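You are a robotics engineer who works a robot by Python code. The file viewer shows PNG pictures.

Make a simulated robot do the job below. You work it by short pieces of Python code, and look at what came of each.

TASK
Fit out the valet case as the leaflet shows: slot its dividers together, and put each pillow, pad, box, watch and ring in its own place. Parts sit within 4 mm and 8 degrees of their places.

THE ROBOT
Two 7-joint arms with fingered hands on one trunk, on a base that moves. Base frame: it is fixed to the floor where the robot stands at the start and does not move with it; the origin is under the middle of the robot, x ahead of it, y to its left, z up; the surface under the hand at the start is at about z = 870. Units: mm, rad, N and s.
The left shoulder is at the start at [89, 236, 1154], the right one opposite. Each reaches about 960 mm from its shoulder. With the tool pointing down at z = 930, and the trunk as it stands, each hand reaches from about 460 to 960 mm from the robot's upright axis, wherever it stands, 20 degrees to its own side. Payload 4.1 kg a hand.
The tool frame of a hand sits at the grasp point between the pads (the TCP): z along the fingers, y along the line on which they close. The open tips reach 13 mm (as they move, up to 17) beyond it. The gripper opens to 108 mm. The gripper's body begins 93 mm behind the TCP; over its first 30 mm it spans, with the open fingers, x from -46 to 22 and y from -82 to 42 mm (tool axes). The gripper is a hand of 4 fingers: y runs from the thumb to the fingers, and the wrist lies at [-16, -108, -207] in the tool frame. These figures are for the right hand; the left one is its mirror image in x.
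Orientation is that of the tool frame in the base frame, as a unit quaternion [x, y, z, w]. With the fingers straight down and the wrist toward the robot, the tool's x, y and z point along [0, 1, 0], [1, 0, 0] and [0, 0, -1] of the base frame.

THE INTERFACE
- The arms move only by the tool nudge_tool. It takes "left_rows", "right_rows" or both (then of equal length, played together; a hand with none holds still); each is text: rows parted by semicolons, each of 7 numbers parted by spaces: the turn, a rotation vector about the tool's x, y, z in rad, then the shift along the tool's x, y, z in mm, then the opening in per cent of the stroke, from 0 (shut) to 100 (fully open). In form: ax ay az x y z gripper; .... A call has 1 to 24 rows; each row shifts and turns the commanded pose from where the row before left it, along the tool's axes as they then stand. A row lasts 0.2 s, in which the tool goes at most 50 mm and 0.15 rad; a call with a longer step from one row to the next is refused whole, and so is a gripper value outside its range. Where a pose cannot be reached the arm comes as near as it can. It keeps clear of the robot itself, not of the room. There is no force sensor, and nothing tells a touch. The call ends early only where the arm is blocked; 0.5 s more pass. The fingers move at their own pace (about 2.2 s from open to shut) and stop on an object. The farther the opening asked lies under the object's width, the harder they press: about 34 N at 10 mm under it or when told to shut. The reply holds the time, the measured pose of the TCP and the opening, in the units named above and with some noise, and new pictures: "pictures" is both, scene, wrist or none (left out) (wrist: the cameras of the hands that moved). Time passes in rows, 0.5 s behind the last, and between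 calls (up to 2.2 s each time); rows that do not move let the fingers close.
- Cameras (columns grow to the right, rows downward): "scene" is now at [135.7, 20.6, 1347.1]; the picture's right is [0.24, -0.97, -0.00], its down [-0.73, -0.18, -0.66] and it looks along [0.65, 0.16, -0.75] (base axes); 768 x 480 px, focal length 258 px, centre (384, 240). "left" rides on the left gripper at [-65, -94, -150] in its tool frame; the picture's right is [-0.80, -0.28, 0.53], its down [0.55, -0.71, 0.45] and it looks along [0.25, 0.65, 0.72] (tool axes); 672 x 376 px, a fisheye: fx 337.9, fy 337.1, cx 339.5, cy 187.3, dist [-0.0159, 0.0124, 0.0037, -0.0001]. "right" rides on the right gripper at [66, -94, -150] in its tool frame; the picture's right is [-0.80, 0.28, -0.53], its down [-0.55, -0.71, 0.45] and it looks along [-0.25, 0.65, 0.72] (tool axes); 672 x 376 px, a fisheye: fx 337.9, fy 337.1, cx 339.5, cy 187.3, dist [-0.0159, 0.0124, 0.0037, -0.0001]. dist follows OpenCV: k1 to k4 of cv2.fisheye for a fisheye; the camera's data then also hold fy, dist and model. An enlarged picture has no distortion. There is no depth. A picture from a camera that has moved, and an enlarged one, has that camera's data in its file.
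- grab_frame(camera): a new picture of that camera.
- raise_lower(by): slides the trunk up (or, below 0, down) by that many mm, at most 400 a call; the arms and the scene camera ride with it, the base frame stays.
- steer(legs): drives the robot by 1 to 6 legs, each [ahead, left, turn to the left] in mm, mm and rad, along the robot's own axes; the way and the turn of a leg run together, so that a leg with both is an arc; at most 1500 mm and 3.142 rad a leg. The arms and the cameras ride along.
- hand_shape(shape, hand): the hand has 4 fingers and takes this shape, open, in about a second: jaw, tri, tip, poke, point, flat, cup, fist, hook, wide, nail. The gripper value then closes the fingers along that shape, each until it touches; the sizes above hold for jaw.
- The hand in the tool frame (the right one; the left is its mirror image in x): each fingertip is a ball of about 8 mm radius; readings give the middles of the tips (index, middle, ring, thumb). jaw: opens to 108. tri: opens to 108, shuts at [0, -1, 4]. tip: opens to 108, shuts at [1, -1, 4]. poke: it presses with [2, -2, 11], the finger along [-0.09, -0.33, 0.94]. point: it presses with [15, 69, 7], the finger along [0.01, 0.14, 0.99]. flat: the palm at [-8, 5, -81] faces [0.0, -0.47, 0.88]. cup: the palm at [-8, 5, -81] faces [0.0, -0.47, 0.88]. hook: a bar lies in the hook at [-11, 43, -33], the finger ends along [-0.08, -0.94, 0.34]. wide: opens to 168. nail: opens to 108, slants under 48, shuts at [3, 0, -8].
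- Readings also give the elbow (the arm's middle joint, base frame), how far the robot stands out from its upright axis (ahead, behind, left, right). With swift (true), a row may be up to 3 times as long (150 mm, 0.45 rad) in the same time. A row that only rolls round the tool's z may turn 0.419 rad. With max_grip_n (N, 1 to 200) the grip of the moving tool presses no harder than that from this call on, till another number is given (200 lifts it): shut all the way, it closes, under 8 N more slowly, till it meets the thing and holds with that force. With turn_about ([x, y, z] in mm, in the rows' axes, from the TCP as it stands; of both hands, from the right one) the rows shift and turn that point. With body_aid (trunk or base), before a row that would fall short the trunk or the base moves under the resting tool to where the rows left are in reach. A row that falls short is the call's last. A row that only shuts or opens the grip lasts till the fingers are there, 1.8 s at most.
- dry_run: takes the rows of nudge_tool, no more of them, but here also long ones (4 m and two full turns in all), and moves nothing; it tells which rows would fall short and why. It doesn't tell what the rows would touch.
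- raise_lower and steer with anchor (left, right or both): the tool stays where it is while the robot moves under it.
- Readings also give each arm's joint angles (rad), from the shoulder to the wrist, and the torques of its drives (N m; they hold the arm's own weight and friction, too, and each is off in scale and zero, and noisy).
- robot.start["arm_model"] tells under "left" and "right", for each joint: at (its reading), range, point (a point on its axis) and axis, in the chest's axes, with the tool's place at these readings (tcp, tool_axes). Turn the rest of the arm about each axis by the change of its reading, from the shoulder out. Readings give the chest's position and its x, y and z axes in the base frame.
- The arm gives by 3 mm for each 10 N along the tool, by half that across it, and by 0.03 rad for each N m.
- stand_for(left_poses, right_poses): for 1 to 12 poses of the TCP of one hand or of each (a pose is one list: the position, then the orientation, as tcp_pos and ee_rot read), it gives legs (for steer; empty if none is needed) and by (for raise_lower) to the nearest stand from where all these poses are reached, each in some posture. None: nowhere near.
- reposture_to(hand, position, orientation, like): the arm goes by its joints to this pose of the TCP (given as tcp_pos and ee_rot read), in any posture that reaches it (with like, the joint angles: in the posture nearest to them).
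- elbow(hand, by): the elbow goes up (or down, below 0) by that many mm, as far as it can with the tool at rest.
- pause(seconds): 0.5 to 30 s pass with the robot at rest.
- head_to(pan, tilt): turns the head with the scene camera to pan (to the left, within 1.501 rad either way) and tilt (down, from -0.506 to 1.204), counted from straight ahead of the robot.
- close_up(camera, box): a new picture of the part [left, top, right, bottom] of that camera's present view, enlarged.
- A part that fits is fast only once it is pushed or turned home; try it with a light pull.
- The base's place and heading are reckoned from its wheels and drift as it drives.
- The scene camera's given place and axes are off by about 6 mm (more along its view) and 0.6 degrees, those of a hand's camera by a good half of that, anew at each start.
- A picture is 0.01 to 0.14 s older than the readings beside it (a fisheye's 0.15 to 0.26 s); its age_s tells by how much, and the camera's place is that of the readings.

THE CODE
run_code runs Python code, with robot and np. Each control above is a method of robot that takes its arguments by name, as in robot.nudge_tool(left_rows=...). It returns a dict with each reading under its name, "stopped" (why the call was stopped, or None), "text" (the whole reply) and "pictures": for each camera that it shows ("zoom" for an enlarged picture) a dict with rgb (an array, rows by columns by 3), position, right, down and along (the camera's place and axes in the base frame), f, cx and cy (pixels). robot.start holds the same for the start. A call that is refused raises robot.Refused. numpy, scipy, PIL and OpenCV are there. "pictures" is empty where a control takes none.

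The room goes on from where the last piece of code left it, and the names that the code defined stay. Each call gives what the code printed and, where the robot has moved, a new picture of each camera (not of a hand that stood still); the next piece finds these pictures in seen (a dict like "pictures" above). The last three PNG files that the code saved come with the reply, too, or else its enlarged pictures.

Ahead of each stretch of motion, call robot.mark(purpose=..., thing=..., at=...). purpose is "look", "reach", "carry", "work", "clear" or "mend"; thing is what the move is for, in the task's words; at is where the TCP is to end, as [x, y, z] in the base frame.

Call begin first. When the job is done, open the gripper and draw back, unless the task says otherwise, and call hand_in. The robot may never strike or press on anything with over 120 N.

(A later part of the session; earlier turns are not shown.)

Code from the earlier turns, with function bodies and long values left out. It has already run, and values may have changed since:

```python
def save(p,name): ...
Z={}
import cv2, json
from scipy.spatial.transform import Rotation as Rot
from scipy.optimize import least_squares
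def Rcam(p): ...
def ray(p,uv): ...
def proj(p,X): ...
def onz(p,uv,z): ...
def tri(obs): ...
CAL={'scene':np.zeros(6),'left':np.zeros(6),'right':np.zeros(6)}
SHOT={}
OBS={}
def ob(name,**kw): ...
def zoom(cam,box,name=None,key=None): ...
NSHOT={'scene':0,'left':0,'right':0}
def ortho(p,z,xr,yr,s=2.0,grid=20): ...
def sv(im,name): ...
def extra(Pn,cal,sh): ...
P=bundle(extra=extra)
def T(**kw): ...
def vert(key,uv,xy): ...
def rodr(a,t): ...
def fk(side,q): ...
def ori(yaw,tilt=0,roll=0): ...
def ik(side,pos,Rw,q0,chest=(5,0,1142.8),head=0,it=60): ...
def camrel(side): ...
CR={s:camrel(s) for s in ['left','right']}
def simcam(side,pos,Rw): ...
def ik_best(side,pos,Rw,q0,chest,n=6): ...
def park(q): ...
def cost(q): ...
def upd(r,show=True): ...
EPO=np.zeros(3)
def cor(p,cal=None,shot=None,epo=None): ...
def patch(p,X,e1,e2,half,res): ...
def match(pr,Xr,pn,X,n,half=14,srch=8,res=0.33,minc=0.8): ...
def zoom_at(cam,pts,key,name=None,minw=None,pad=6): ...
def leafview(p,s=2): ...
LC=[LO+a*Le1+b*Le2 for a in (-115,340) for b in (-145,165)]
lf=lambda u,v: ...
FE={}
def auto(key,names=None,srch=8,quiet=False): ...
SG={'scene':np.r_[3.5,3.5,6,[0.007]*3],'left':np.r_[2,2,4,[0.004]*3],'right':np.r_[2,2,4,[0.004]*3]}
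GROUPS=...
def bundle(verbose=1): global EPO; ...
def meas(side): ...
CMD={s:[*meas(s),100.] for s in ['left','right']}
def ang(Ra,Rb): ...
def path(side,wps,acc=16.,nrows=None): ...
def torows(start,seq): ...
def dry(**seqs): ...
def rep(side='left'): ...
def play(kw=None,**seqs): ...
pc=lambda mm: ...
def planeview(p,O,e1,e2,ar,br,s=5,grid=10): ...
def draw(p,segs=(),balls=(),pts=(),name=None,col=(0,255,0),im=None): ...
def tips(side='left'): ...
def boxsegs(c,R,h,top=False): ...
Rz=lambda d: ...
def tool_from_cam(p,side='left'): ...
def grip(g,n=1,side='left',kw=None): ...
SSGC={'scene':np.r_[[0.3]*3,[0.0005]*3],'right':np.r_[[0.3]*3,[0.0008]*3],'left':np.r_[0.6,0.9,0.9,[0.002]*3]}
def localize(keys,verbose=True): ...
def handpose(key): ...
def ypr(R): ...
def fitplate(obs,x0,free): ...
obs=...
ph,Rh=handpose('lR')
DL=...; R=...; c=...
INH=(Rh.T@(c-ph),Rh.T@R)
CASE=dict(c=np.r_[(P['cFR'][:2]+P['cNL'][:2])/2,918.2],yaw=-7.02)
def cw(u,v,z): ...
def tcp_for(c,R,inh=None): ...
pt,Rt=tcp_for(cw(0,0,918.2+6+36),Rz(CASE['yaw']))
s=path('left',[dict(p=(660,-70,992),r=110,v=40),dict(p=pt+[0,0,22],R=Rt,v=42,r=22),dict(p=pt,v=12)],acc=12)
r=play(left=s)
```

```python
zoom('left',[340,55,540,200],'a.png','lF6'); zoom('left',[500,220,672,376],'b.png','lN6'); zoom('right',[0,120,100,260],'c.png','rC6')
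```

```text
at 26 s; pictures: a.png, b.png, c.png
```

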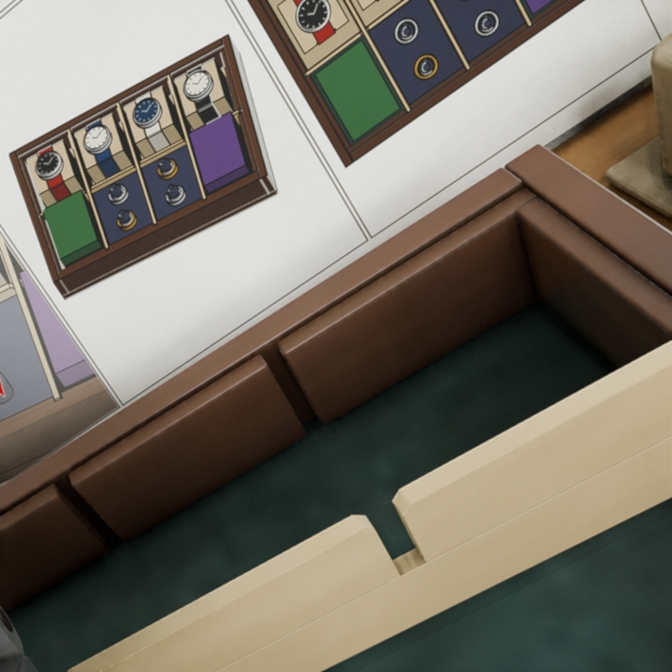

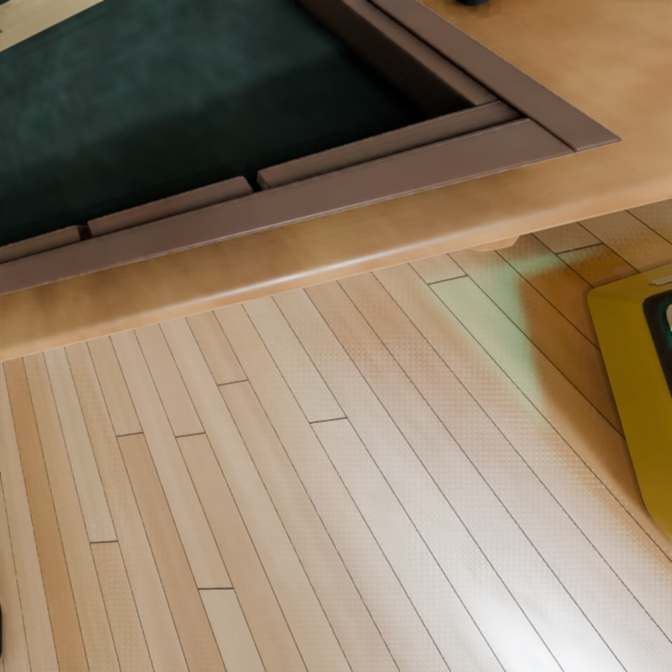

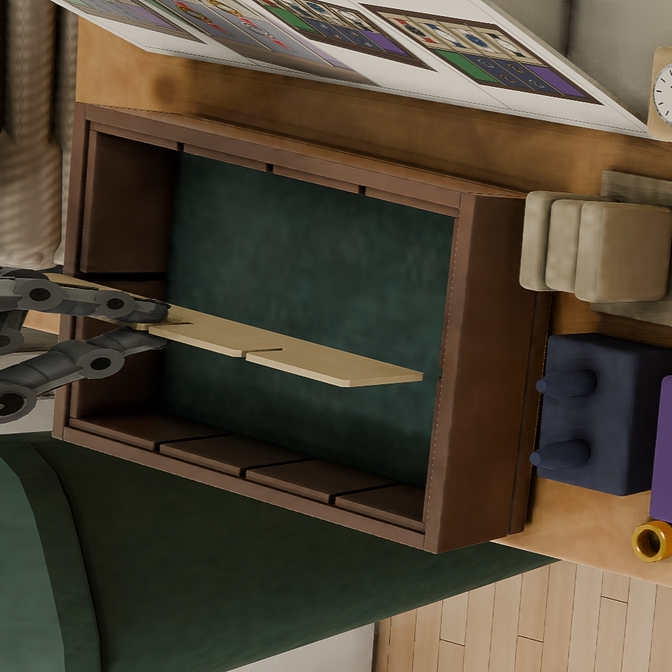

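```python
import inspect
src_b='''
def bundle(verbose=1,nit=6):
    global EPO
    names=[n for n in OBS if len(OBS[n])>=2]
    X0=np.array([P[n] if n in P else tri([(cor(Z[k]),uv) for k,uv in OBS[n].items()])[0] for n in names])
    keys=sorted({k for n in names for k in OBS[n]}); shots=sorted({Z[k]['shot'] for k in keys}); cams=['scene','left','right']
    ssg={s:SSGC[s.rstrip('0123456789')] for s in shots}
    esg=np.array([5,5,0.01]); nb=21+6*len(shots)
    def unpack(x):
        return {c:x[6*i:6*i+6]*SG[c] for i,c in enumerate(cams)},{s:x[21+6*i:27+6*i]*ssg[s] for i,s in enumerate(shots)},x[18:21]*esg,x[nb:].reshape(-1,3)
    idx={k:[i for i,n in enumerate(names) if k in OBS[n]] for k in keys}
    uv={k:np.array([OBS[names[i]][k] for i in idx[k]],float) for k in keys}
    lite={k:{a:b for a,b in Z[k].items() if a not in('rgb','gray')} for k in keys}
    sig={k:np.array([(0.4 if names[i] in FE else 1.5)*(1+1.0*(names[i] in('g1','g2'))) for i in idx[k]])[:,None] for k in keys}
    gi=[[names.index(n) for n in g if n in names] for g in GROUPS]
    def rk(k,cal,sh,epo,X): return ((proj(cor(lite[k],cal,sh,epo),X[idx[k]])-uv[k])/sig[k]).ravel()
    x=np.r_[np.concatenate([CAL[c]/SG[c] for c in cams]),EPO/esg,np.concatenate([SHOT.get(s,np.zeros(6))/ssg[s] for s in shots]),X0.ravel()]
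    N=len(x)
    for it in range(nit):
        H=np.zeros((N,N)); g=np.zeros(N); H[:nb,:nb]+=np.eye(nb); g[:nb]+=x[:nb]; out={}
        cal,sh,epo,X=unpack(x)
        for k in keys:
            r=rk(k,cal,sh,epo,X); out[k]=r.reshape(-1,2)*sig[k]
            ci=cams.index(Z[k]['cam']); si=shots.index(Z[k]['shot']); cols=list(range(6*ci,6*ci+6))+[18,19,20]+list(range(21+6*si,27+6*si))
            J=np.zeros((len(r),len(cols)+3*len(idx[k])))
            for j,c in enumerate(cols):
                y=x.copy(); y[c]+=1e-3; J[:,j]=(rk(k,*unpack(y))-r)/1e-3
            for a in range(3):
                Y=X.copy(); Y[:,a]+=1e-3; d=(rk(k,cal,sh,epo,Y)-r)/1e-3
                for m in range(len(idx[k])): J[2*m:2*m+2,len(cols)+3*m+a]=d[2*m:2*m+2]
            cols=cols+[nb+3*i+a for i in idx[k] for a in range(3)]
            e=np.repeat(np.linalg.norm(r.reshape(-1,2),axis=1),2); w=1/(1+(e/(2.5 if it>1 else 10))**2)
            H[np.ix_(cols,cols)]+=J.T@(J*w[:,None]); g[cols]+=J.T@(r*w)
        for gg in gi:
            if len(gg)<2: continue
            cols=[nb+3*i+2 for i in gg]; A=(np.eye(len(gg))-1/len(gg))/0.25**2; H[np.ix_(cols,cols)]+=A; g[cols]+=A@x[cols]
        H[nb:,nb:]+=np.eye(N-nb)*1e-4
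        x=x-np.linalg.solve(H,g)
    cal,sh,EPO,X=unpack(x); CAL.update(cal); SHOT.update(sh); P.update(dict(zip(names,X)))
    sd=np.sqrt(np.diag(np.linalg.inv(H)))
    if verbose:
        for i,c in enumerate(cams): print(c,cal[c][:3],np.degrees(cal[c][3:]),'sd',sd[6*i:6*i+3]*SG[c][:3],np.degrees(sd[6*i+3:6*i+6]*SG[c][3:]))
        if verbose>1:
            print({k:round(float(np.sqrt(np.median((out[k]**2).sum(1)))),2) for k in keys})
            for s in shots:
                if s[0]=='l': print(s,sh[s][:3],np.degrees(sh[s][3:]))
        for n in ['cFR','cNR','cNL','wblack','g1']:
            if n in names: i=names.index(n); print(n,X[i],'sd',sd[nb+3*i:nb+3*i+3])
    return out
'''
exec(src_b)
auto('lF6'); auto('sC6')
ob('cFR',lF6=(541,145),sC6=(684,139),rC6=(474,194)); ob('cNR',lN6=(621,141),rC6=(437,552)); ob('cNL',rC6=(52,436))
ob('peg1f',sC6=(704,289),rC6=(541,386)); ob('peg1n',sC6=(668,349),rC6=(535,459))
out=bundle(2)
cobs=[('lR6',(250,405),'(-w/2,-Bi,zl)'),('lR6',(294,383),'(-w/2,-Bw,zl)'),('lR6',(250,538),'(-w/2,-Bi,zf)'),('lR6',(219,506),'(w/2,-Bi,zf)'),
('lL6',(383,311),'(-w/2,Bi,zl)'),('lL6',(356,325),'(-w/2,Bw,zl)'),('lL6',(541,352),'(-w/2,Bi,zf)'),('lL6',(539,322),'(w/2,Bi,zf)'),
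('lF6',(266,361),'(Ai,-s+w/2,zl)'),('lF6',(283,352),'(Ai,-s-w/2,zl)'),('lF6',(305,435),'(Ai,-s+w/2,zf)'),('lF6',(322,423),'(Ai,-s-w/2,zf)'),('lF6',(58,490),'(Ai,w/2,zl)'),('lF6',(73,480),'(Ai,-w/2,zl)'),
('lF6',(520,210),'(Ai,-Bi,zl)'),('lF6',(540,297),'(Ai,-Bi,zf)'),('lF6',(541,145),'(Ao,-Bo,zr)'),('lN6',(621,141),'(-Ao,-Bo,zr)'),('lN6',(245,177),'(-Ai,-s+w/2,zl)'),('lN6',(257,173),'(-Ai,-s-w/2,zl)'),('lN6',(77,225),'(-Ai,w/2,zl)'),('lN6',(88,222),'(-Ai,-w/2,zl)'),
('sC6',(684,139),'(Ao,-Bo,zr)'),('rC6',(78,102),'(Ao,Bo,zr)'),('rC6',(52,436),'(-Ao,Bo,zr)'),('rC6',(437,552),'(-Ao,-Bo,zr)'),('rC6',(474,194),'(Ao,-Bo,zr)'),('caseL',(66,570),'(-Ao,Bo,zr)'),('caseS',(55,251),'(-Ao,Bo,zr)'),('l1',(304,357),'(Ao,-Bo,zr)'),('l3',(306,494),'(-Ao,-Bo,zr)'),
('sC6',(560,125),'(Ai,-s,zl)'),('sC6',(465,96),'(Ai,0,zl)'),('sC6',(375,69),'(Ai,s,zl)'),('sC6',(379,361),'(-Ai,-s,zl)'),('sC6',(274,324),'(-Ai,0,zl)'),('sC6',(174,288),'(-Ai,s,zl)'),('rC6',(180,150),'(Ai,s,zl)'),('rC6',(269,171),'(Ai,0,zl)'),('rC6',(362,192),'(Ai,-s,zl)'),('rC6',(158,444),'(-Ai,s,zl)'),('rC6',(245,471),'(-Ai,0,zl)'),('rC6',(335,497),'(-Ai,-s,zl)')]
CD=dict(Ao=110.7,Bo=155.5,Ai=95.5,Bi=140,Bw=146,zr=918,zl=915.5,zf=878,s=70.5,w=5.4)
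def fitcase(cobs):
    fr=list(CD)
    def res(x):
        d=dict(zip(fr,x[3:])); return np.concatenate([proj(cor(Z[k]),np.r_[x[:2],0]+Rz(x[2])@np.array(eval(e,{},d),float))-uv for k,uv,e in cobs])
    s=least_squares(res,np.r_[CASE['c'][:2],CASE['yaw'],[CD[f] for f in fr]],loss='soft_l1',f_scale=1.5); print('res',s.fun.round(1))
    CD.update(zip(fr,s.x[3:])); CASE['c']=np.r_[s.x[:2],CD['zr']]; CASE['yaw']=s.x[2]; print(CASE,{k:round(float(v),2) for k,v in CD.items()})
fitcase(cobs)
```

```text
lF6 matched 1
sC6 matched 0
scene [-2.19  0.19 -5.22] [ 0.33  0.06 -0.25] sd [1.17 1.06 1.4 ] [0.07 0.05 0.05]
left [-0.03  0.09 -7.13] [-0.12  0.15  0.13] sd [0.99 0.76 1.33] [0.08 0.08 0.07]
right [-0.37 -0.91  5.71] [ 0.05 -0.25 -0.47] sd [1.12 1.11 0.96] [0.06 0.05 0.06]
{'caseL': 0.13, 'caseR': 0.08, 'caseS': 0.94, 'div': 0.31, 'l1': 0.33, 'l2': 0.13, 'l3': 0.81, 'lF6': 1.58, 'lN6': 0.53, 'lleaf2': 0.07, 'lleaf6a': 0.05, 'lleaf6b': 0.17, 'lrack': 0.12, 'ltip': 0.45, 'lw2': 0.11, 'lw3': 0.08, 'lw4': 0.13, 'lw5': 0.08, 'lwin': 0.77, 'p1': 0.57, 'r1': 0.58, 'r2': 0.42, 'rC6': 0.72, 'rdiv': 0.53, 'rg3': 0.58, 'rleaf2': 0.12, 'rleaf2b': 0.1, 'rleaf3': 0.15, 'rleaf6': 0.11, 'rlift': 0.05, 'rside': 1.08, 'rside2': 0.07, 'rw2': 0.1, 'rw3': 0.26, 'rw4': 0.12, 'rw5': 0.2, 'rw6': 0.18, 'rwatch': 0.13, 'rwin': 1.21, 's1': 0.14, 'sC6': 1.93, 'sD': 0.07, 'sg2': 0.47, 'sleaf2': 0.08, 'sleaf3': 0.06, 'sleaf6': 0.06, 'sw2': 0.06, 'sw3': 0.08, 'swin': 1.64}
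left0 [ 0.31 -0.27  0.31] [-0.06 -0.05 -0.02]
left10 [-0.14 -0.07  0.19] [0.02 0.04 0.02]
left11 [-0.43  1.53 -0.77] [0.07 0.03 0.06]
left2 [ 0.44 -0.35 -0.05] [-0.04 -0.05 -0.11]
left3 [-0.56 -0.48 -0.36] [0.   0.1  0.08]
left5 [ 0.38 -0.35  0.31] [-0.03 -0.03  0.02]
cFR [671.   173.93 918.68] sd [1.12 1.34 0.87]
cNR [451.79 200.97 918.58] sd [1.08 1.37 0.89]
cNL [489.83 509.2  918.64] sd [1.28 1.74 0.91]
wblack [730.07 -46.83 924.21] sd [1.03 1.24 0.78]
g1 [458.72  99.49 876.57] sd [1.05 1.31 0.87]
res [ 0.6 -0.4  0.  -0.  -0.8 -5.9  1.4  0.8 -0.5 -1.  -0.5 -1.5 -0.3  2.4  1.  -5.1 -0.2  3.1  1.1  0.7  1.1 -1.4  1.3  0.6 -0.8  3.8 -0.1  4.1 -5.3 -0.7 -1.9  0.  -3.7  0.1 -0.1 -0.8 -1.7  1.1  2.1
  0.4 -0.6  2.   0.1  1.6  1.6  1.5 -1.3 -0.   1.3  0.9 -0.7  1.3  1.5  1.6  0.4  0.8  0.3 -0.3  0.2 -0.8  0.2 -1.  -1.2 -0.5 -0.2  0.8 -0.9  1.1 -0.7 -0.3  0.  -0.3  0.   0.4  1.7 -0.2  1.7  0.1
  0.9  1.2  0.   0.2 -0.9 -1.1 -1.9 -0.4]
{'c': array([580.45, 341.44, 918.55]), 'yaw': np.float64(-6.966720919552129)} {'Ao': 110.61, 'Bo': 155.1, 'Ai': 95.86, 'Bi': 140.11, 'Bw': 145.56, 'zr': 918.55, 'zl': 916.66, 'zf': 883.64, 's': 70.94, 'w': 5.71}
at 26 s; pictures: none, as the robot has not moved
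```

```python
obs=[('lR6',(280,186),'(-t/2,-L/2,-c)'),('lR6',(275,359),'(-t/2,-L/2,-H+c)'),('lR6',(260,377),'(-t/2,-L/2+c,-H)'),('lR6',(236,167),'(t/2,-L/2+c,0)'),
('lL6',(101,263),'(-t/2,L/2,-c)'),('lL6',(297,315),'(-t/2,L/2,-H+c)'),('lL6',(312,313),'(-t/2,L/2-c,-H)'),('lL6',(103,222),'(t/2,L/2-c,0)'),('lL6',(485,44),'(-t/2,s+w/2+c,0)'),('lL6',(485,14),'(t/2,s+w/2+c,0)'),
('lF6',(400,576),'(-t/2,-s+w/2,-d)'),('lF6',(425,562),'(-t/2,-s-w/2,-d)'),('lF6',(393,501),'(-t/2,-s-w/2,-c)'),('rC6',(349,387),'(-t/2,-L/2,-c)'),('rC6',(421,381),'(-t/2,-L/2,-H+c)'),('rC6',(282,350),'(-t/2,-s-w/2,-d)'),('sC6',(569,226),'(-t/2,-L/2,-c)'),('sC6',(575,264),'(-t/2,-L/2+c,-H)'),('sC6',(460,211),'(-t/2,-s,-d)'),('sC6',(359,178),'(-t/2,0,-d)')]
c,R,DL=fitplate(obs,dict(c=cw(0,0,960),e=[-7,0,0],d=dict(t=4,L=290,H=36,c=2,s=70.94,w=5.6,d=18)),['t','L','H','c','w','d'])
print(c,ypr(R),{k:round(float(v),2) for k,v in DL.items()})
def tocase(X): return Rz(CASE['yaw']).T@(np.array(X)-CASE['c']*[1,1,0])
for nm,a in [('left bottom',DL['L']/2),('right bottom',-DL['L']/2)]: print(nm,tocase(c+R@[0,a,-DL['H']]),'top',tocase(c+R@[0,a,0]))
ph,Rh=handpose('lR6'); print('hand',ph,CMD['left'][0],Rh.T@(c-ph))
```

```text
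res [-0.3 -1.4  0.1  0.9 -0.4 -0.8 -0.4 -1.  -0.3 -1.6 -2.9 -0.1  1.5  0.1  0.1  1.   0.3 -0.2  0.6 -0.1 -0.7 -0.6 -0.5  0.3  7.6 14.9 -0.2  0.1  1.7 -0.5  6.5  6.4 -8.4  2.4 -5.   0.3 -3.4 -0.4 -3.2
 -0. ]
[579.57 344.13 960.09] [-7.16  0.35  0.13] {'t': 3.89, 'L': 289.92, 'H': 36.06, 'c': 1.85, 's': 70.94, 'w': 5.05, 'd': 18.0}
left bottom [ -0.93 147.61 924.35] top [ -0.71 147.53 960.41]
right bottom [  -1.9  -142.31  923.71] top [  -1.68 -142.39  959.77]
hand [580.7  356.   958.78] [581.9  355.02 957.75] [-11.91  -0.36  -1.32]
at 26 s; pictures: none, as the robot has not moved
```

```python
def platesegs(c,R,L=290,H=36,t=4,ch=2,notch=(-70.94,0,70.94),w=5.2,d=18,up=True):
    pts=[(-L/2,-ch),(-L/2+ch,0)] if up else [(-L/2,0)]
    if up:
        for a in notch: pts+=[(a-w/2-ch,0),(a-w/2,-ch),(a-w/2,-d),(a+w/2,-d),(a+w/2,-ch),(a+w/2+ch,0)]
        pts+=[(L/2-ch,0),(L/2,-ch),(L/2,-H+ch),(L/2-ch,-H),(-L/2+ch,-H),(-L/2,-H+ch)]
    else:
        pts+=[(L/2,0),(L/2,-H+ch),(L/2-ch,-H),(w/2+ch,-H),(w/2,-H+ch),(w/2,-d),(-w/2,-d),(-w/2,-H+ch),(-w/2-ch,-H),(-L/2+ch,-H),(-L/2,-H+ch)]
    sg=[]
    for i in range(len(pts)):
        a,b=pts[i],pts[(i+1)%len(pts)]
        for n in (-t/2,t/2): sg.append((c+R@[n,a[0],a[1]],c+R@[n,b[0],b[1]]))
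    return sg
def casesegs():
    d=CD; sg=[]
    def rect(A,B,z): 
        q=[cw(A,B,z),cw(A,-B,z),cw(-A,-B,z),cw(-A,B,z)]; return [(q[i],q[(i+1)%4]) for i in range(4)]
    sg+=rect(d['Ao'],d['Bo'],d['zr'])+rect(d['Ai'],d['Bi'],d['zl'])
    for sv_ in (-1,1):
        for e in (-1,1):
            sg.append((cw(e*d['w']/2,sv_*d['Bi'],d['zl']),cw(e*d['w']/2,sv_*d['Bw'],d['zl']))); sg.append((cw(e*d['w']/2,sv_*d['Bi'],d['zl']),cw(e*d['w']/2,sv_*d['Bi'],d['zf'])))
            for k in (-1,0,1):
                v=k*d['s']+e*d['w']/2; sg.append((cw(sv_*d['Ai'],v,d['zl']),cw(sv_*(d['Ai']+5.5),v,d['zl'])))
                if sv_>0: sg.append((cw(sv_*d['Ai'],v,d['zl']),cw(sv_*d['Ai'],v,d['zf'])))
    return sg
def both(key,name,segs,bright=1.0,up=1,crop=None):
    p=dict(Z[key]); im=p['rgb']
    if bright!=1: im=(255*(im/255.)**(1/bright)).astype(np.uint8)
    if crop: im=im[crop[1]:crop[3],crop[0]:crop[2]]; p['cx']=p['cx']-crop[0]; p['cy']=p['cy']-crop[1]
    if up!=1: im=cv2.resize(im,None,fx=up,fy=up,interpolation=cv2.INTER_CUBIC); p['f']=p['f']*up; p['cx']*=up; p['cy']*=up; p['fy']=p.get('fy',p['f']/up)*up
    p['rgb']=np.ascontiguousarray(im)
    im=draw(p,casesegs(),col=(255,255,0)); im=draw(p,segs,im=im,col=(0,255,0)); sv(im,name)
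sg=platesegs(c,R)
both('sC6','a.png',sg,1.4,3,(330,110,640,330)); both('lR6','b.png',sg,1.6); both('lL6','c.png',sg,1.8)
```

```text
at 26 s; pictures: a.png, b.png, c.png
```

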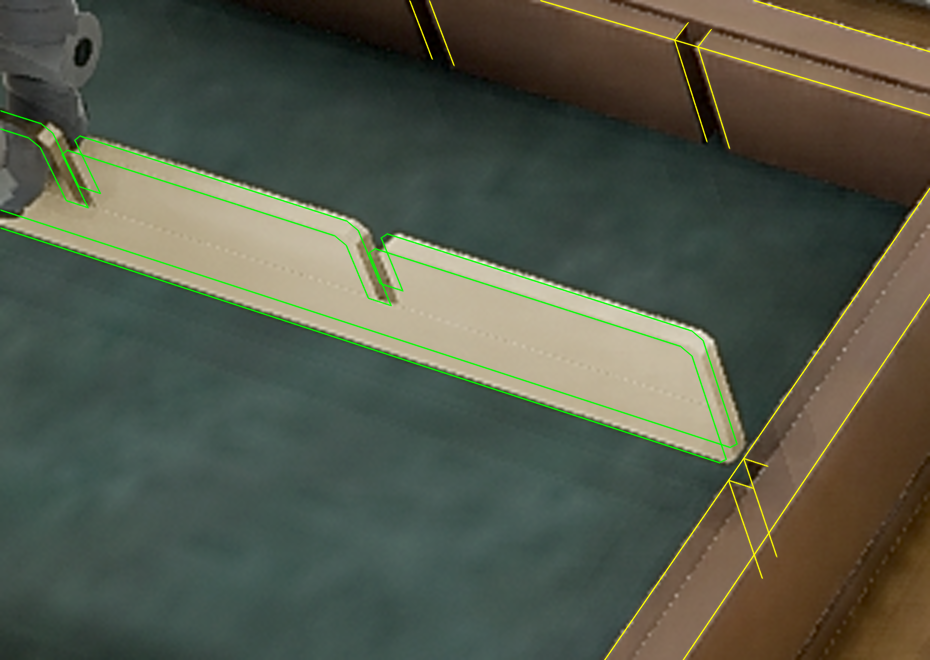

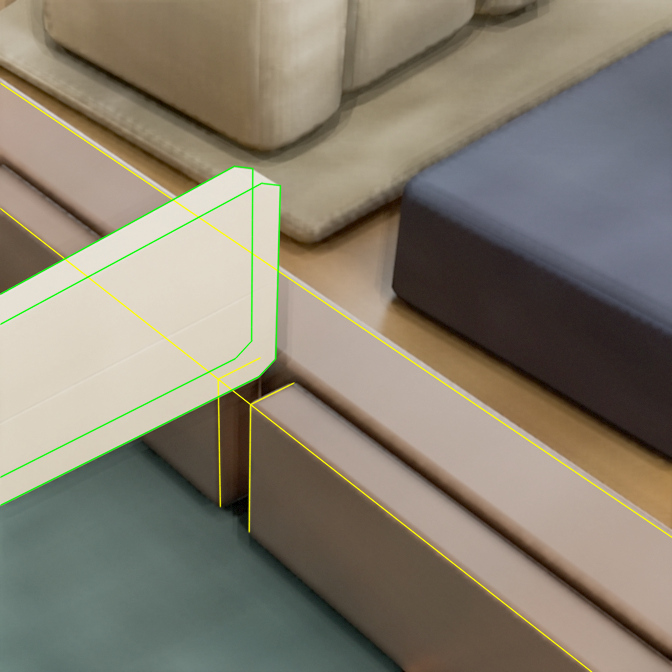

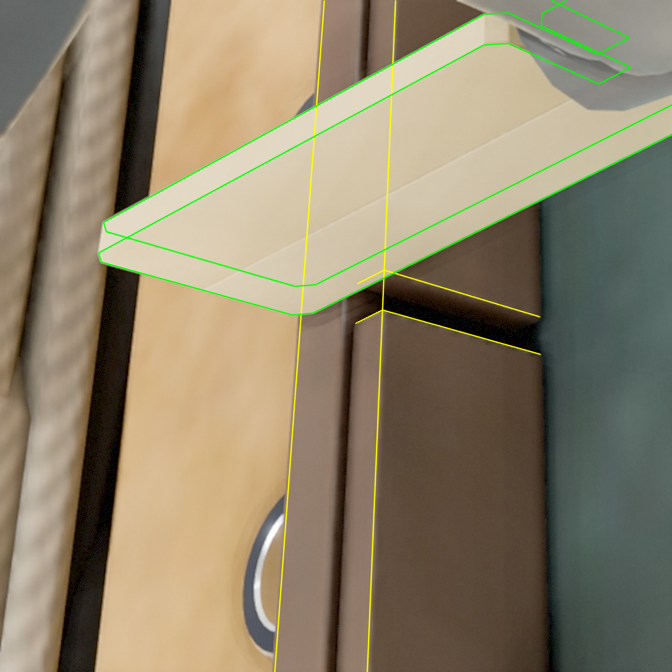

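```python
INH=(Rh.T@(c-ph),Rh.T@R)
def look(verbose=True):
    """localise the left camera from the leaflet and other fixed features; gives the tool's true pose"""
    g=robot.grab_frame(camera='left')['pictures']['left']; g['cam']='left'; g['shot']='left%d'%NSHOT['left']; k0='lg_%d'%NSHOT['left']; Z[k0]=g
    ns=[n for n in FE if not FE[n].get('gone')]; X=np.array([P[n] for n in ns]); q=cor(g); uv=proj(q,X)
    ok=(uv[:,0]>25)&(uv[:,0]<650)&(uv[:,1]>8)&(uv[:,1]<368)&(((X-q['position'])@q['along'])>20)
    ok&=~HMASK[np.clip(uv[:,1].astype(int),0,375),np.clip(uv[:,0].astype(int),0,671)]
    keys=[]; todo=[i for i in range(len(ns)) if ok[i]]
    while todo and len(keys)<4:
        i0=min(todo,key=lambda i:uv[i,0]); grp=[i for i in todo if abs(uv[i,0]-uv[i0,0])<150 and abs(uv[i,1]-uv[i0,1])<130]
        lo=np.maximum(uv[grp].min(0)-35,0); hi=np.minimum(uv[grp].max(0)+35,[672,376]); k='lk%d_%d'%(NSHOT['left'],len(keys))
        zoom('left',[lo[0],lo[1],hi[0],hi[1]],None,k); auto(k,[ns[i] for i in grp],srch=6,quiet=True); keys.append(k); todo=[i for i in todo if i not in grp]
    localize(keys or [k0],verbose)
    for k in keys: Z[k].pop('gray',None)
    ph,Rh=handpose(k0)
    if verbose: print('hand true',ph,'-cmd',ph-CMD['left'][0],'rot',np.degrees(Rot.from_matrix(Rh@CMD['left'][1].T).as_rotvec()))
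    return ph,Rh
HMASK=np.zeros((376,672),np.uint8); cv2.fillPoly(HMASK,[np.array([(0,150),(90,175),(215,103),(260,105),(340,170),(370,250),(385,360),(330,376),(0,376)])],1); HMASK=HMASK>0
def correct(ph,Rh,c_goal,R_goal):
    """commanded pose that takes the held part to its goal, from the measured tool pose"""
    pt,Rt=tcp_for(c_goal,R_goal); dR=Rt@Rh.T
    return CMD['left'][0]+(pt-ph),dR@CMD['left'][1]
def where(ph,Rh): return ph+Rh@INH[0],Rh@INH[1]
def ends(c,R,L,H=36):
    for nm,a in [('+end',L/2),('-end',-L/2)]: print(nm,'bottom',tocase(c+R@[0,a,-H]),'top',tocase(c+R@[0,a,0]))
pc_,Rc_=correct(ph,Rh,cw(0,0.3,918.7+36),Rz(CASE['yaw']))
print(pc_-CMD['left'][0])
play(left=path('left',[dict(p=pc_,R=Rc_,v=4)]))
ph,Rh=look(); c,R=where(ph,Rh); ends(c,R,290); sg=platesegs(c,R)
zoom('left',[540,100,630,200],None,'e1'); zoom('left',[195,290,295,376],None,'e2'); both('e1','a.png',sg,1.6); both('e2','b.png',sg,1.8)
```

```text
[ 0.88 -2.4  -5.41]
t 26.7 rows 2
left meas [582.9 352.5 953.4] -cmd [ 0.12 -0.13  1.07] rot err deg [ 0.21  0.41 -0.11] w 0.2 chest z 1358.8 elbow [143.2, 458.5, 1270.7]
left12 n 14 shot [-0.66 -0.07 -0.15] [-0.01  0.07 -0.04] rms px 0.09070468325676719
hand true [582.35 352.34 954.73] -cmd [-0.43 -0.28  2.4 ] rot [0.12 0.48 0.01]
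+end bottom [  1.32 144.17 920.17] top [  1.51 144.14 956.17]
-end bottom [   0.04 -145.82  919.93] top [   0.23 -145.85  955.93]
at 27 s; pictures: scene, left, a.png, b.png
```

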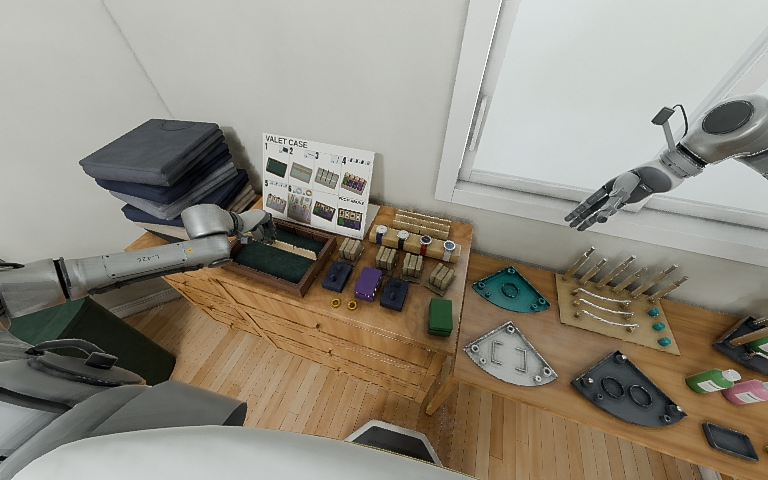

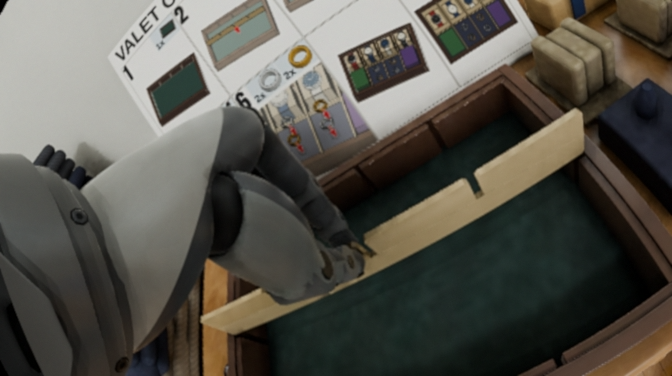

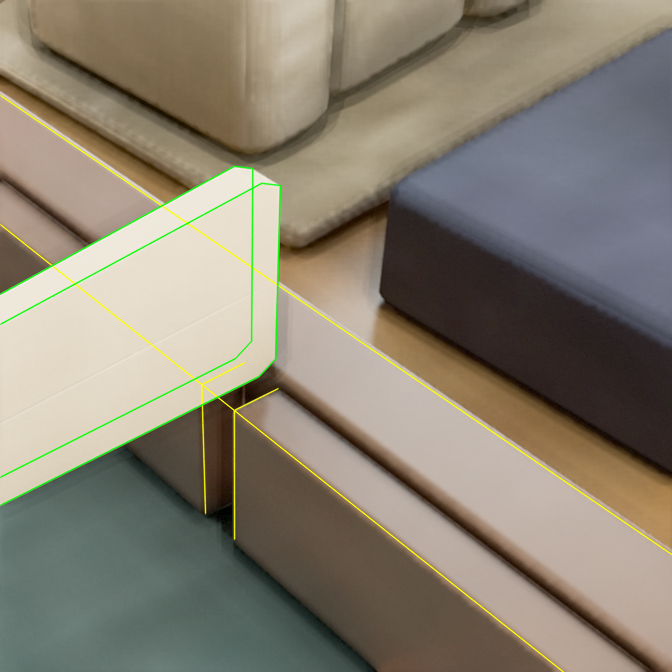

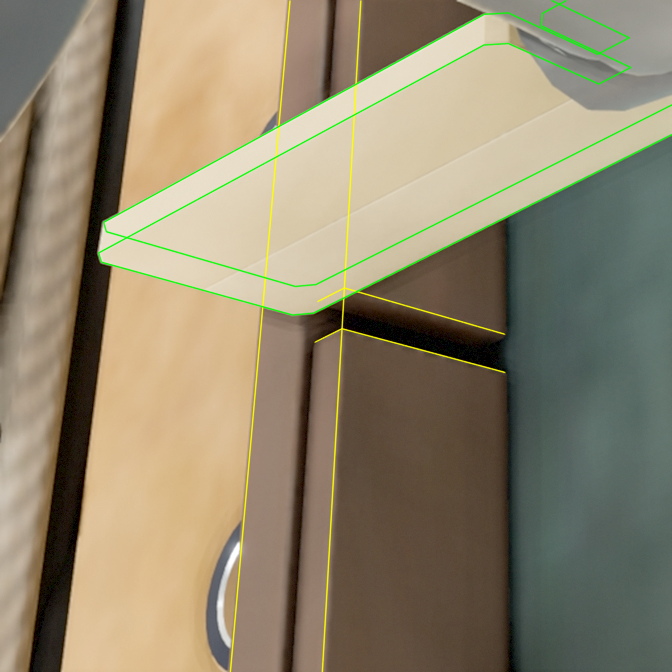

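```python
def hold(seq,n=1): return seq+[seq[-1]]*n
pc_,Rc_=correct(ph,Rh,cw(0,0,919+36),Rz(CASE['yaw'])); pc_[2]=CMD['left'][0][2]-1
print(pc_-CMD['left'][0])
seq=[(pc_,Rc_,0),(pc_+[0,0,-1],Rc_,0),(pc_+[0,0,-3],Rc_,0),(pc_+[0,0,-5.5],Rc_,0),(pc_+[0,0,-8],Rc_,0)]
play(left=hold(seq))
ph,Rh=look(); c,R=where(ph,Rh); ends(c,R,290); sg=platesegs(c,R)
zoom('left',[540,100,630,200],None,'e1'); zoom('left',[195,290,295,376],None,'e2'); both('e1','a.png',sg,1.6); both('e2','b.png',sg,1.8)
```

```text
[-0.81  0.96 -1.  ]
t 28.1 rows 6
left meas [580.5 355.  943.5] -cmd [-1.47  1.41  0.17] rot err deg [-0.16  0.15  0.18] w 0.2 chest z 1358.8 elbow [135.8, 458.2, 1261.3]
left13 n 14 shot [ 0.02 -0.47 -0.71] [-0.06 -0.04  0.06] rms px 0.13683150970952795
hand true [580.99 353.2  944.69] -cmd [-0.98 -0.38  1.36] rot [-0.23  0.26  0.21]
+end bottom [ -0.84 144.64 909.29] top [ -1.01 144.84 945.29]
-end bottom [   0.16 -145.36  910.9 ] top [  -0.   -145.16  946.89]
at 28 s; pictures: scene, left, a.png, b.png
```

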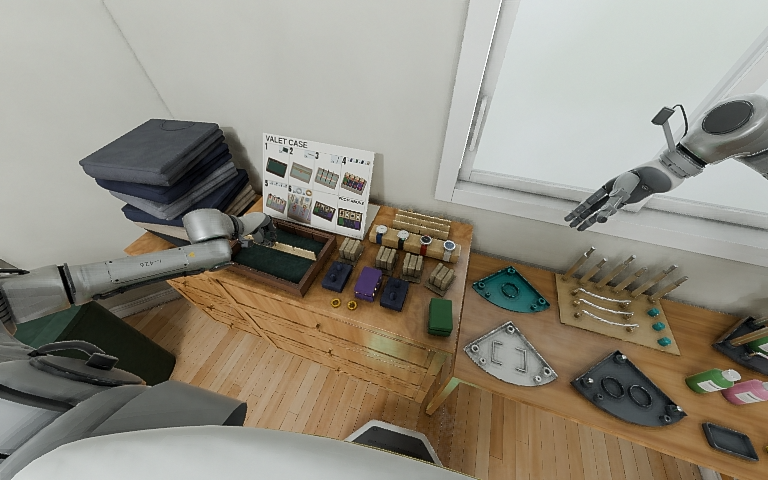

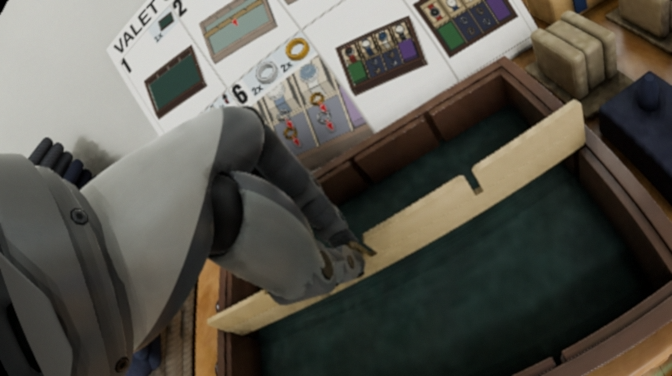

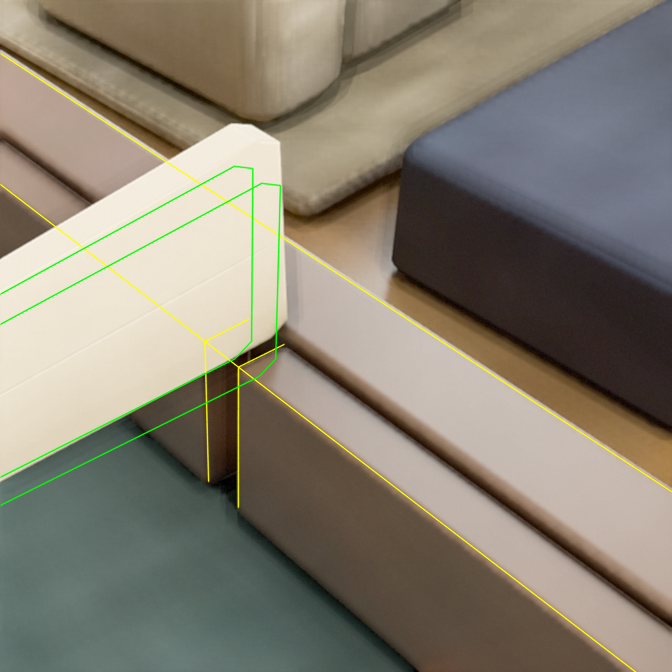

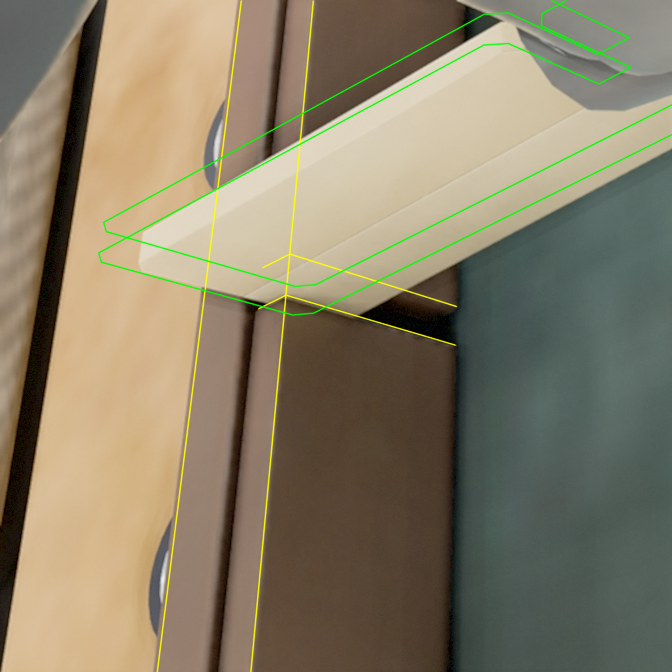

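```python
zoom('left',[315,215,400,300],None,'e3'); zoom('right',[20,150,100,230],None,'e4'); zoom('right',[0,20,110,140],None,'rleaf7'); auto('rleaf7'); localize(['rleaf7'])
obs=[('e1',(280,142),'(-t/2,-L/2,-c)'),('e1',(287,322),'(-t/2,-L/2,-H+c)'),('e1',(273,340),'(-t/2,-L/2+c,-H)'),('e1',(231,124),'(t/2,-L/2+c,0)'),('e2',(141,272),'(-t/2,L/2,-c)'),('e2',(143,231),'(t/2,L/2-c,0)'),('e2',(501,53),'(-t/2,s+w/2+c,0)'),('e2',(501,22),'(t/2,s+w/2+c,0)')]
c,R,_=fitplate(obs,dict(c=c,e=[-7,0,-3],d=DL),[]); print(ypr(R)); ends(c,R,290); sg=platesegs(c,R)
both('e1','a.png',sg,1.6,3,(180,250,400,450)); both('e3','b.png',sg); both('e4','c.png',sg,1.5)
```

```text
rleaf7 matched 17
right13 n 17 shot [-0.12 -0.05 -0.17] [-0.01  0.07 -0.  ] rms px 0.11501862289053204
res [-1.6  0.2  1.  -0.1 -0.3 -0.7  1.   0.6  0.3 -1.5 -0.4  1.9 -0.1 -0.8  0.1  0.5]
[-6.98 -0.06 -3.11]
+end bottom [ -0.49 143.28 902.79] top [ -0.52 145.23 938.74]
-end bottom [  -0.57 -146.3   918.51] top [  -0.61 -144.35  954.46]
at 28 s; pictures: a.png, b.png, c.png
```

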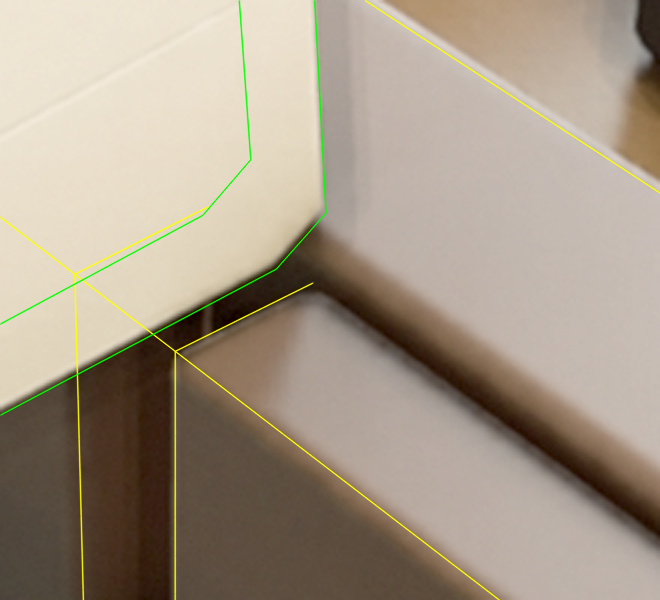

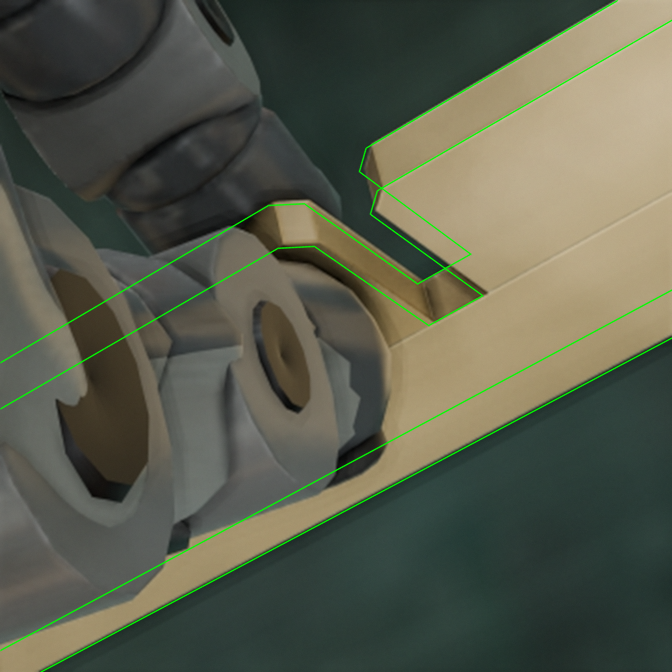

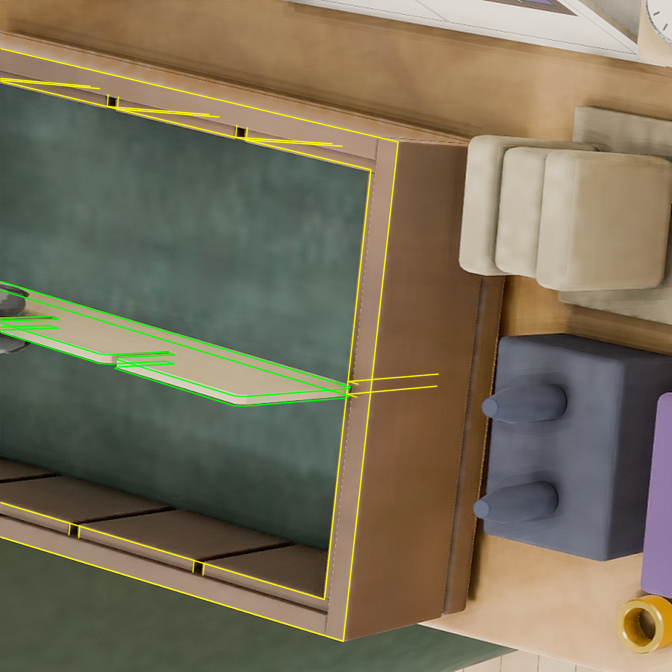

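```python
INH=(Rh.T@(c-ph),Rh.T@R)
U=Rz(CASE['yaw'])@[1,0,0.]; V=Rz(CASE['yaw'])@[0,1,0.]; UP=np.array([0,0,1.])
p0,R0,_=CMD['left']; rot=lambda a:rodr(U,np.radians(a))
robot.mark(purpose='mend',thing='long divider',at=(p0+V*2-UP*5).tolist())
b=p0+V*2.2+U*0.4
seq=[(p0+V*1.2+U*0.2+UP*0.5,R0,0),(b+UP*0.5,R0,0),(b-UP*0.5,rot(0.3)@R0,0),(b-UP*2.5-V*0.3,rot(0.9)@R0,0),(b-UP*5-V*0.6,rot(1.6)@R0,0)]
play(left=hold(seq))
ph,Rh=look(); c,R=where(ph,Rh); ends(c,R,290); sg=platesegs(c,R)
zoom('left',[540,100,630,200],None,'e1'); zoom('left',[195,290,295,376],None,'e2'); both('e1','a.png',sg,1.6); both('e2','b.png',sg,1.8)
```

```text
t 29.6 rows 6
left meas [581.1 354.8 939. ] -cmd [-1.47 -0.32  0.67] rot err deg [ 0.12  0.05 -0.04] w 0.2 chest z 1360.0 elbow [136.2, 451.9, 1252.4]
left14 n 14 shot [0.94 0.45 0.25] [ 0.05 -0.16 -0.01] rms px 0.11704147262589107
hand true [581.44 353.98 939.9 ] -cmd [-1.13 -1.15  1.57] rot [0.11 0.24 0.08]
+end bottom [  0.17 145.44 902.48] top [  0.15 146.17 938.47]
-end bottom [  -0.61 -144.5   908.39] top [  -0.63 -143.76  944.38]
at 30 s; pictures: scene, left, a.png, b.png
```

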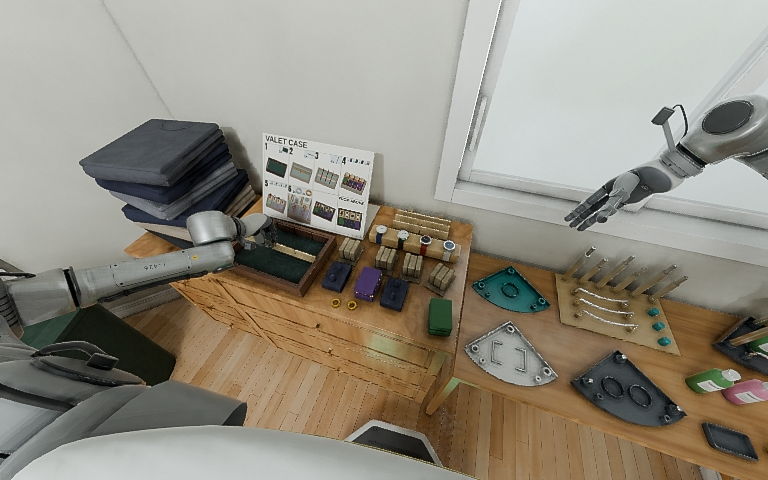

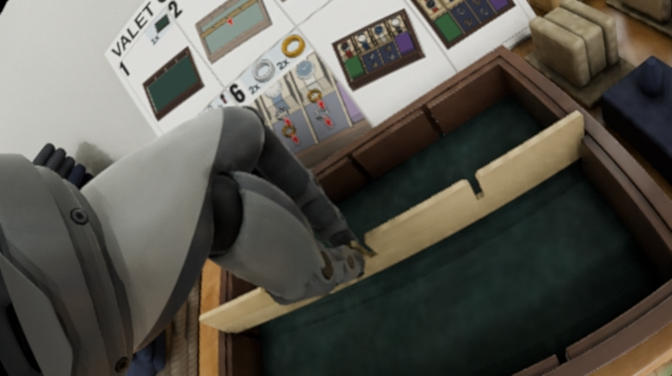

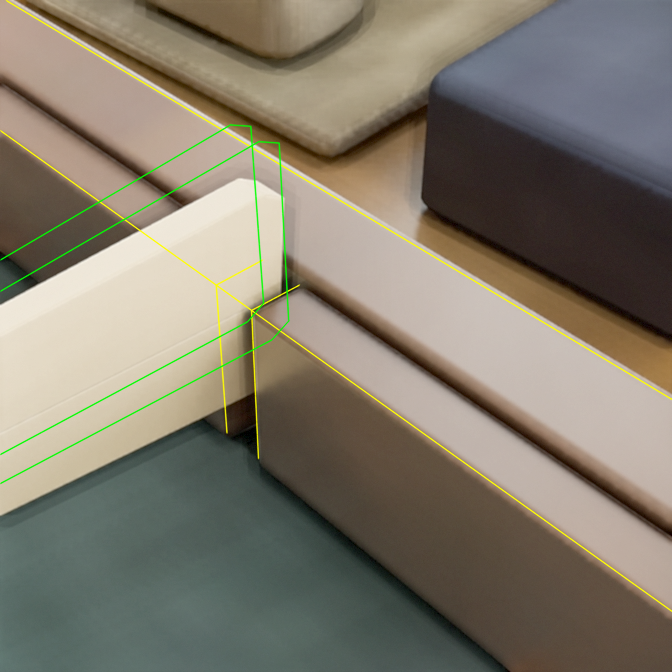

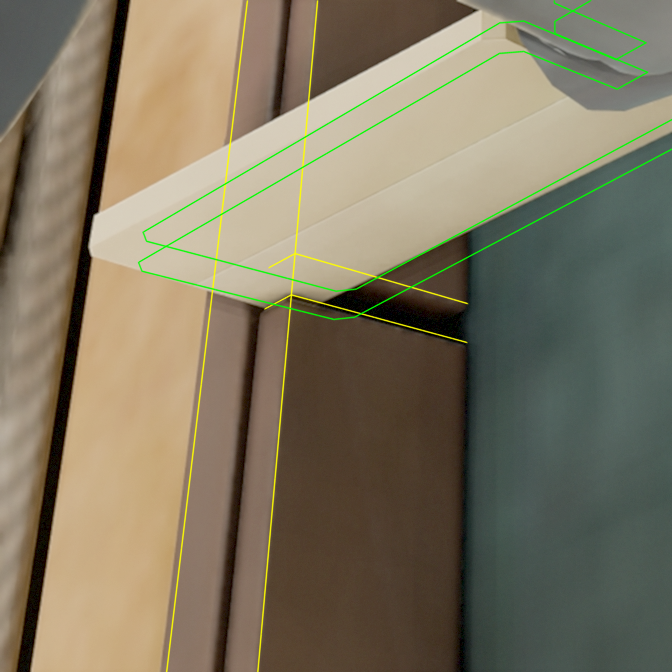

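```python
robot.mark(purpose='carry',thing='long divider',at=(CMD['left'][0]-UP*23).tolist())
p0,R1,_=CMD['left']
play(left=hold(path('left',[dict(p=p0-UP*5-V*0.2,R=R0,v=5,r=0),dict(p=p0-UP*22-V*0.2,v=6)])))
ph,Rh=look(); sg=platesegs(cw(0,0,918.7),Rz(CASE['yaw']))
zoom('left',[540,100,630,200],None,'e1'); zoom('left',[195,290,295,376],None,'e2'); both('e1','a.png',sg,1.6); both('e2','b.png',sg,1.8)
```

```text
t 31.3 rows 6
left meas [579.6 354.4 917.2] -cmd [-2.94 -0.53  0.87] rot err deg [ 0.18  0.14 -0.13] w 0.1 chest z 1360.0 elbow [137.3, 449.7, 1238.0]
left15 n 13 shot [ 0.37 -0.23  0.88] [-0.   -0.1  -0.15] rms px 0.1435743482283302
hand true [581.2  354.92 917.81] -cmd [-1.35 -0.    1.48] rot [0.12 0.26 0.05]
at 31 s; pictures: scene, left, a.png, b.png
```

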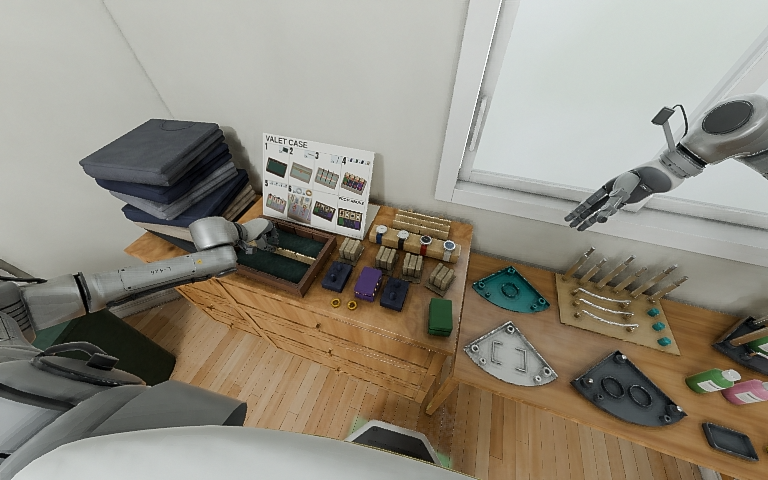

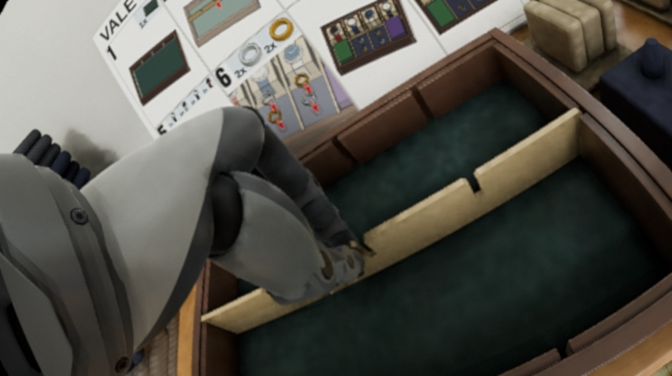

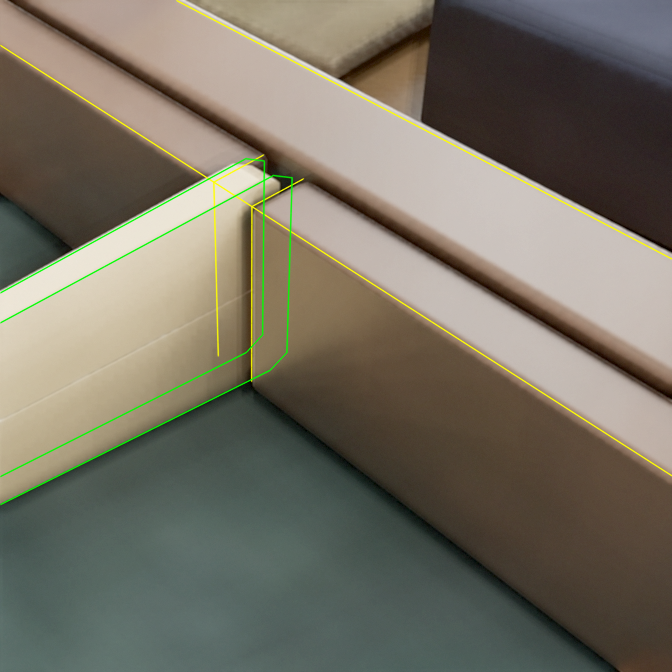

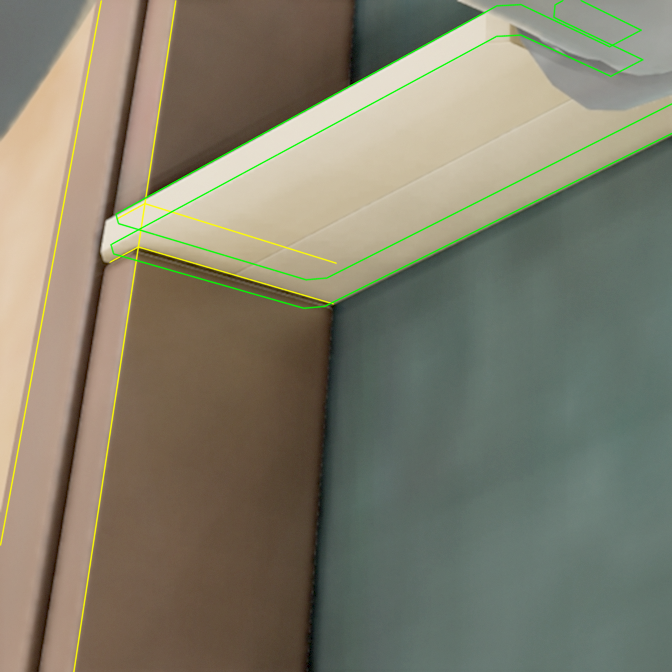

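```python
zoom('left',[400,75,500,205],None,'e5'); zoom('left',[510,310,620,376],None,'e6')
def caseview(key,ur,vr,z,s=8,grid=5,bright=1.5):
    im=planeview(Z[key],cw(0,0,z),-V,-U,(-vr[1],-vr[0]),(-ur[1],-ur[0]),s=s,grid=0)
    im=np.ascontiguousarray((255*(im/255.)**(1/bright)).astype(np.uint8))
    if grid:
        for v in range(int(np.ceil(vr[0]/grid)*grid),int(vr[1])+1,grid):
            x=int(round((vr[1]-v)*s))
            if v%(2*grid)==0: cv2.putText(im,str(v),(x-10,12),0,0.38,(255,255,0),1)
            for u in range(int(np.ceil(ur[0]/grid)*grid),int(ur[1])+1,grid):
                y=int(round((ur[1]-u)*s)); im[max(y-1,0):y+1,max(x-1,0):x+1]=(255,255,0)
        for u in range(int(np.ceil(ur[0]/grid)*grid),int(ur[1])+1,grid):
            if u%(2*grid)==0: cv2.putText(im,str(u),(2,int((ur[1]-u)*s)+4),0,0.38,(255,255,0),1)
    return im
a=caseview('e5',(88,112),(-95,-50),916.7,s=16); b=caseview('e5',(-12,6),(-95,-50),918.7,s=16); d=caseview('e6',(-108,-90),(-95,-50),916.7,s=16)
sv(np.vstack([a,b,d]),'a.png')
```

```text
at 31 s; pictures: a.png
```

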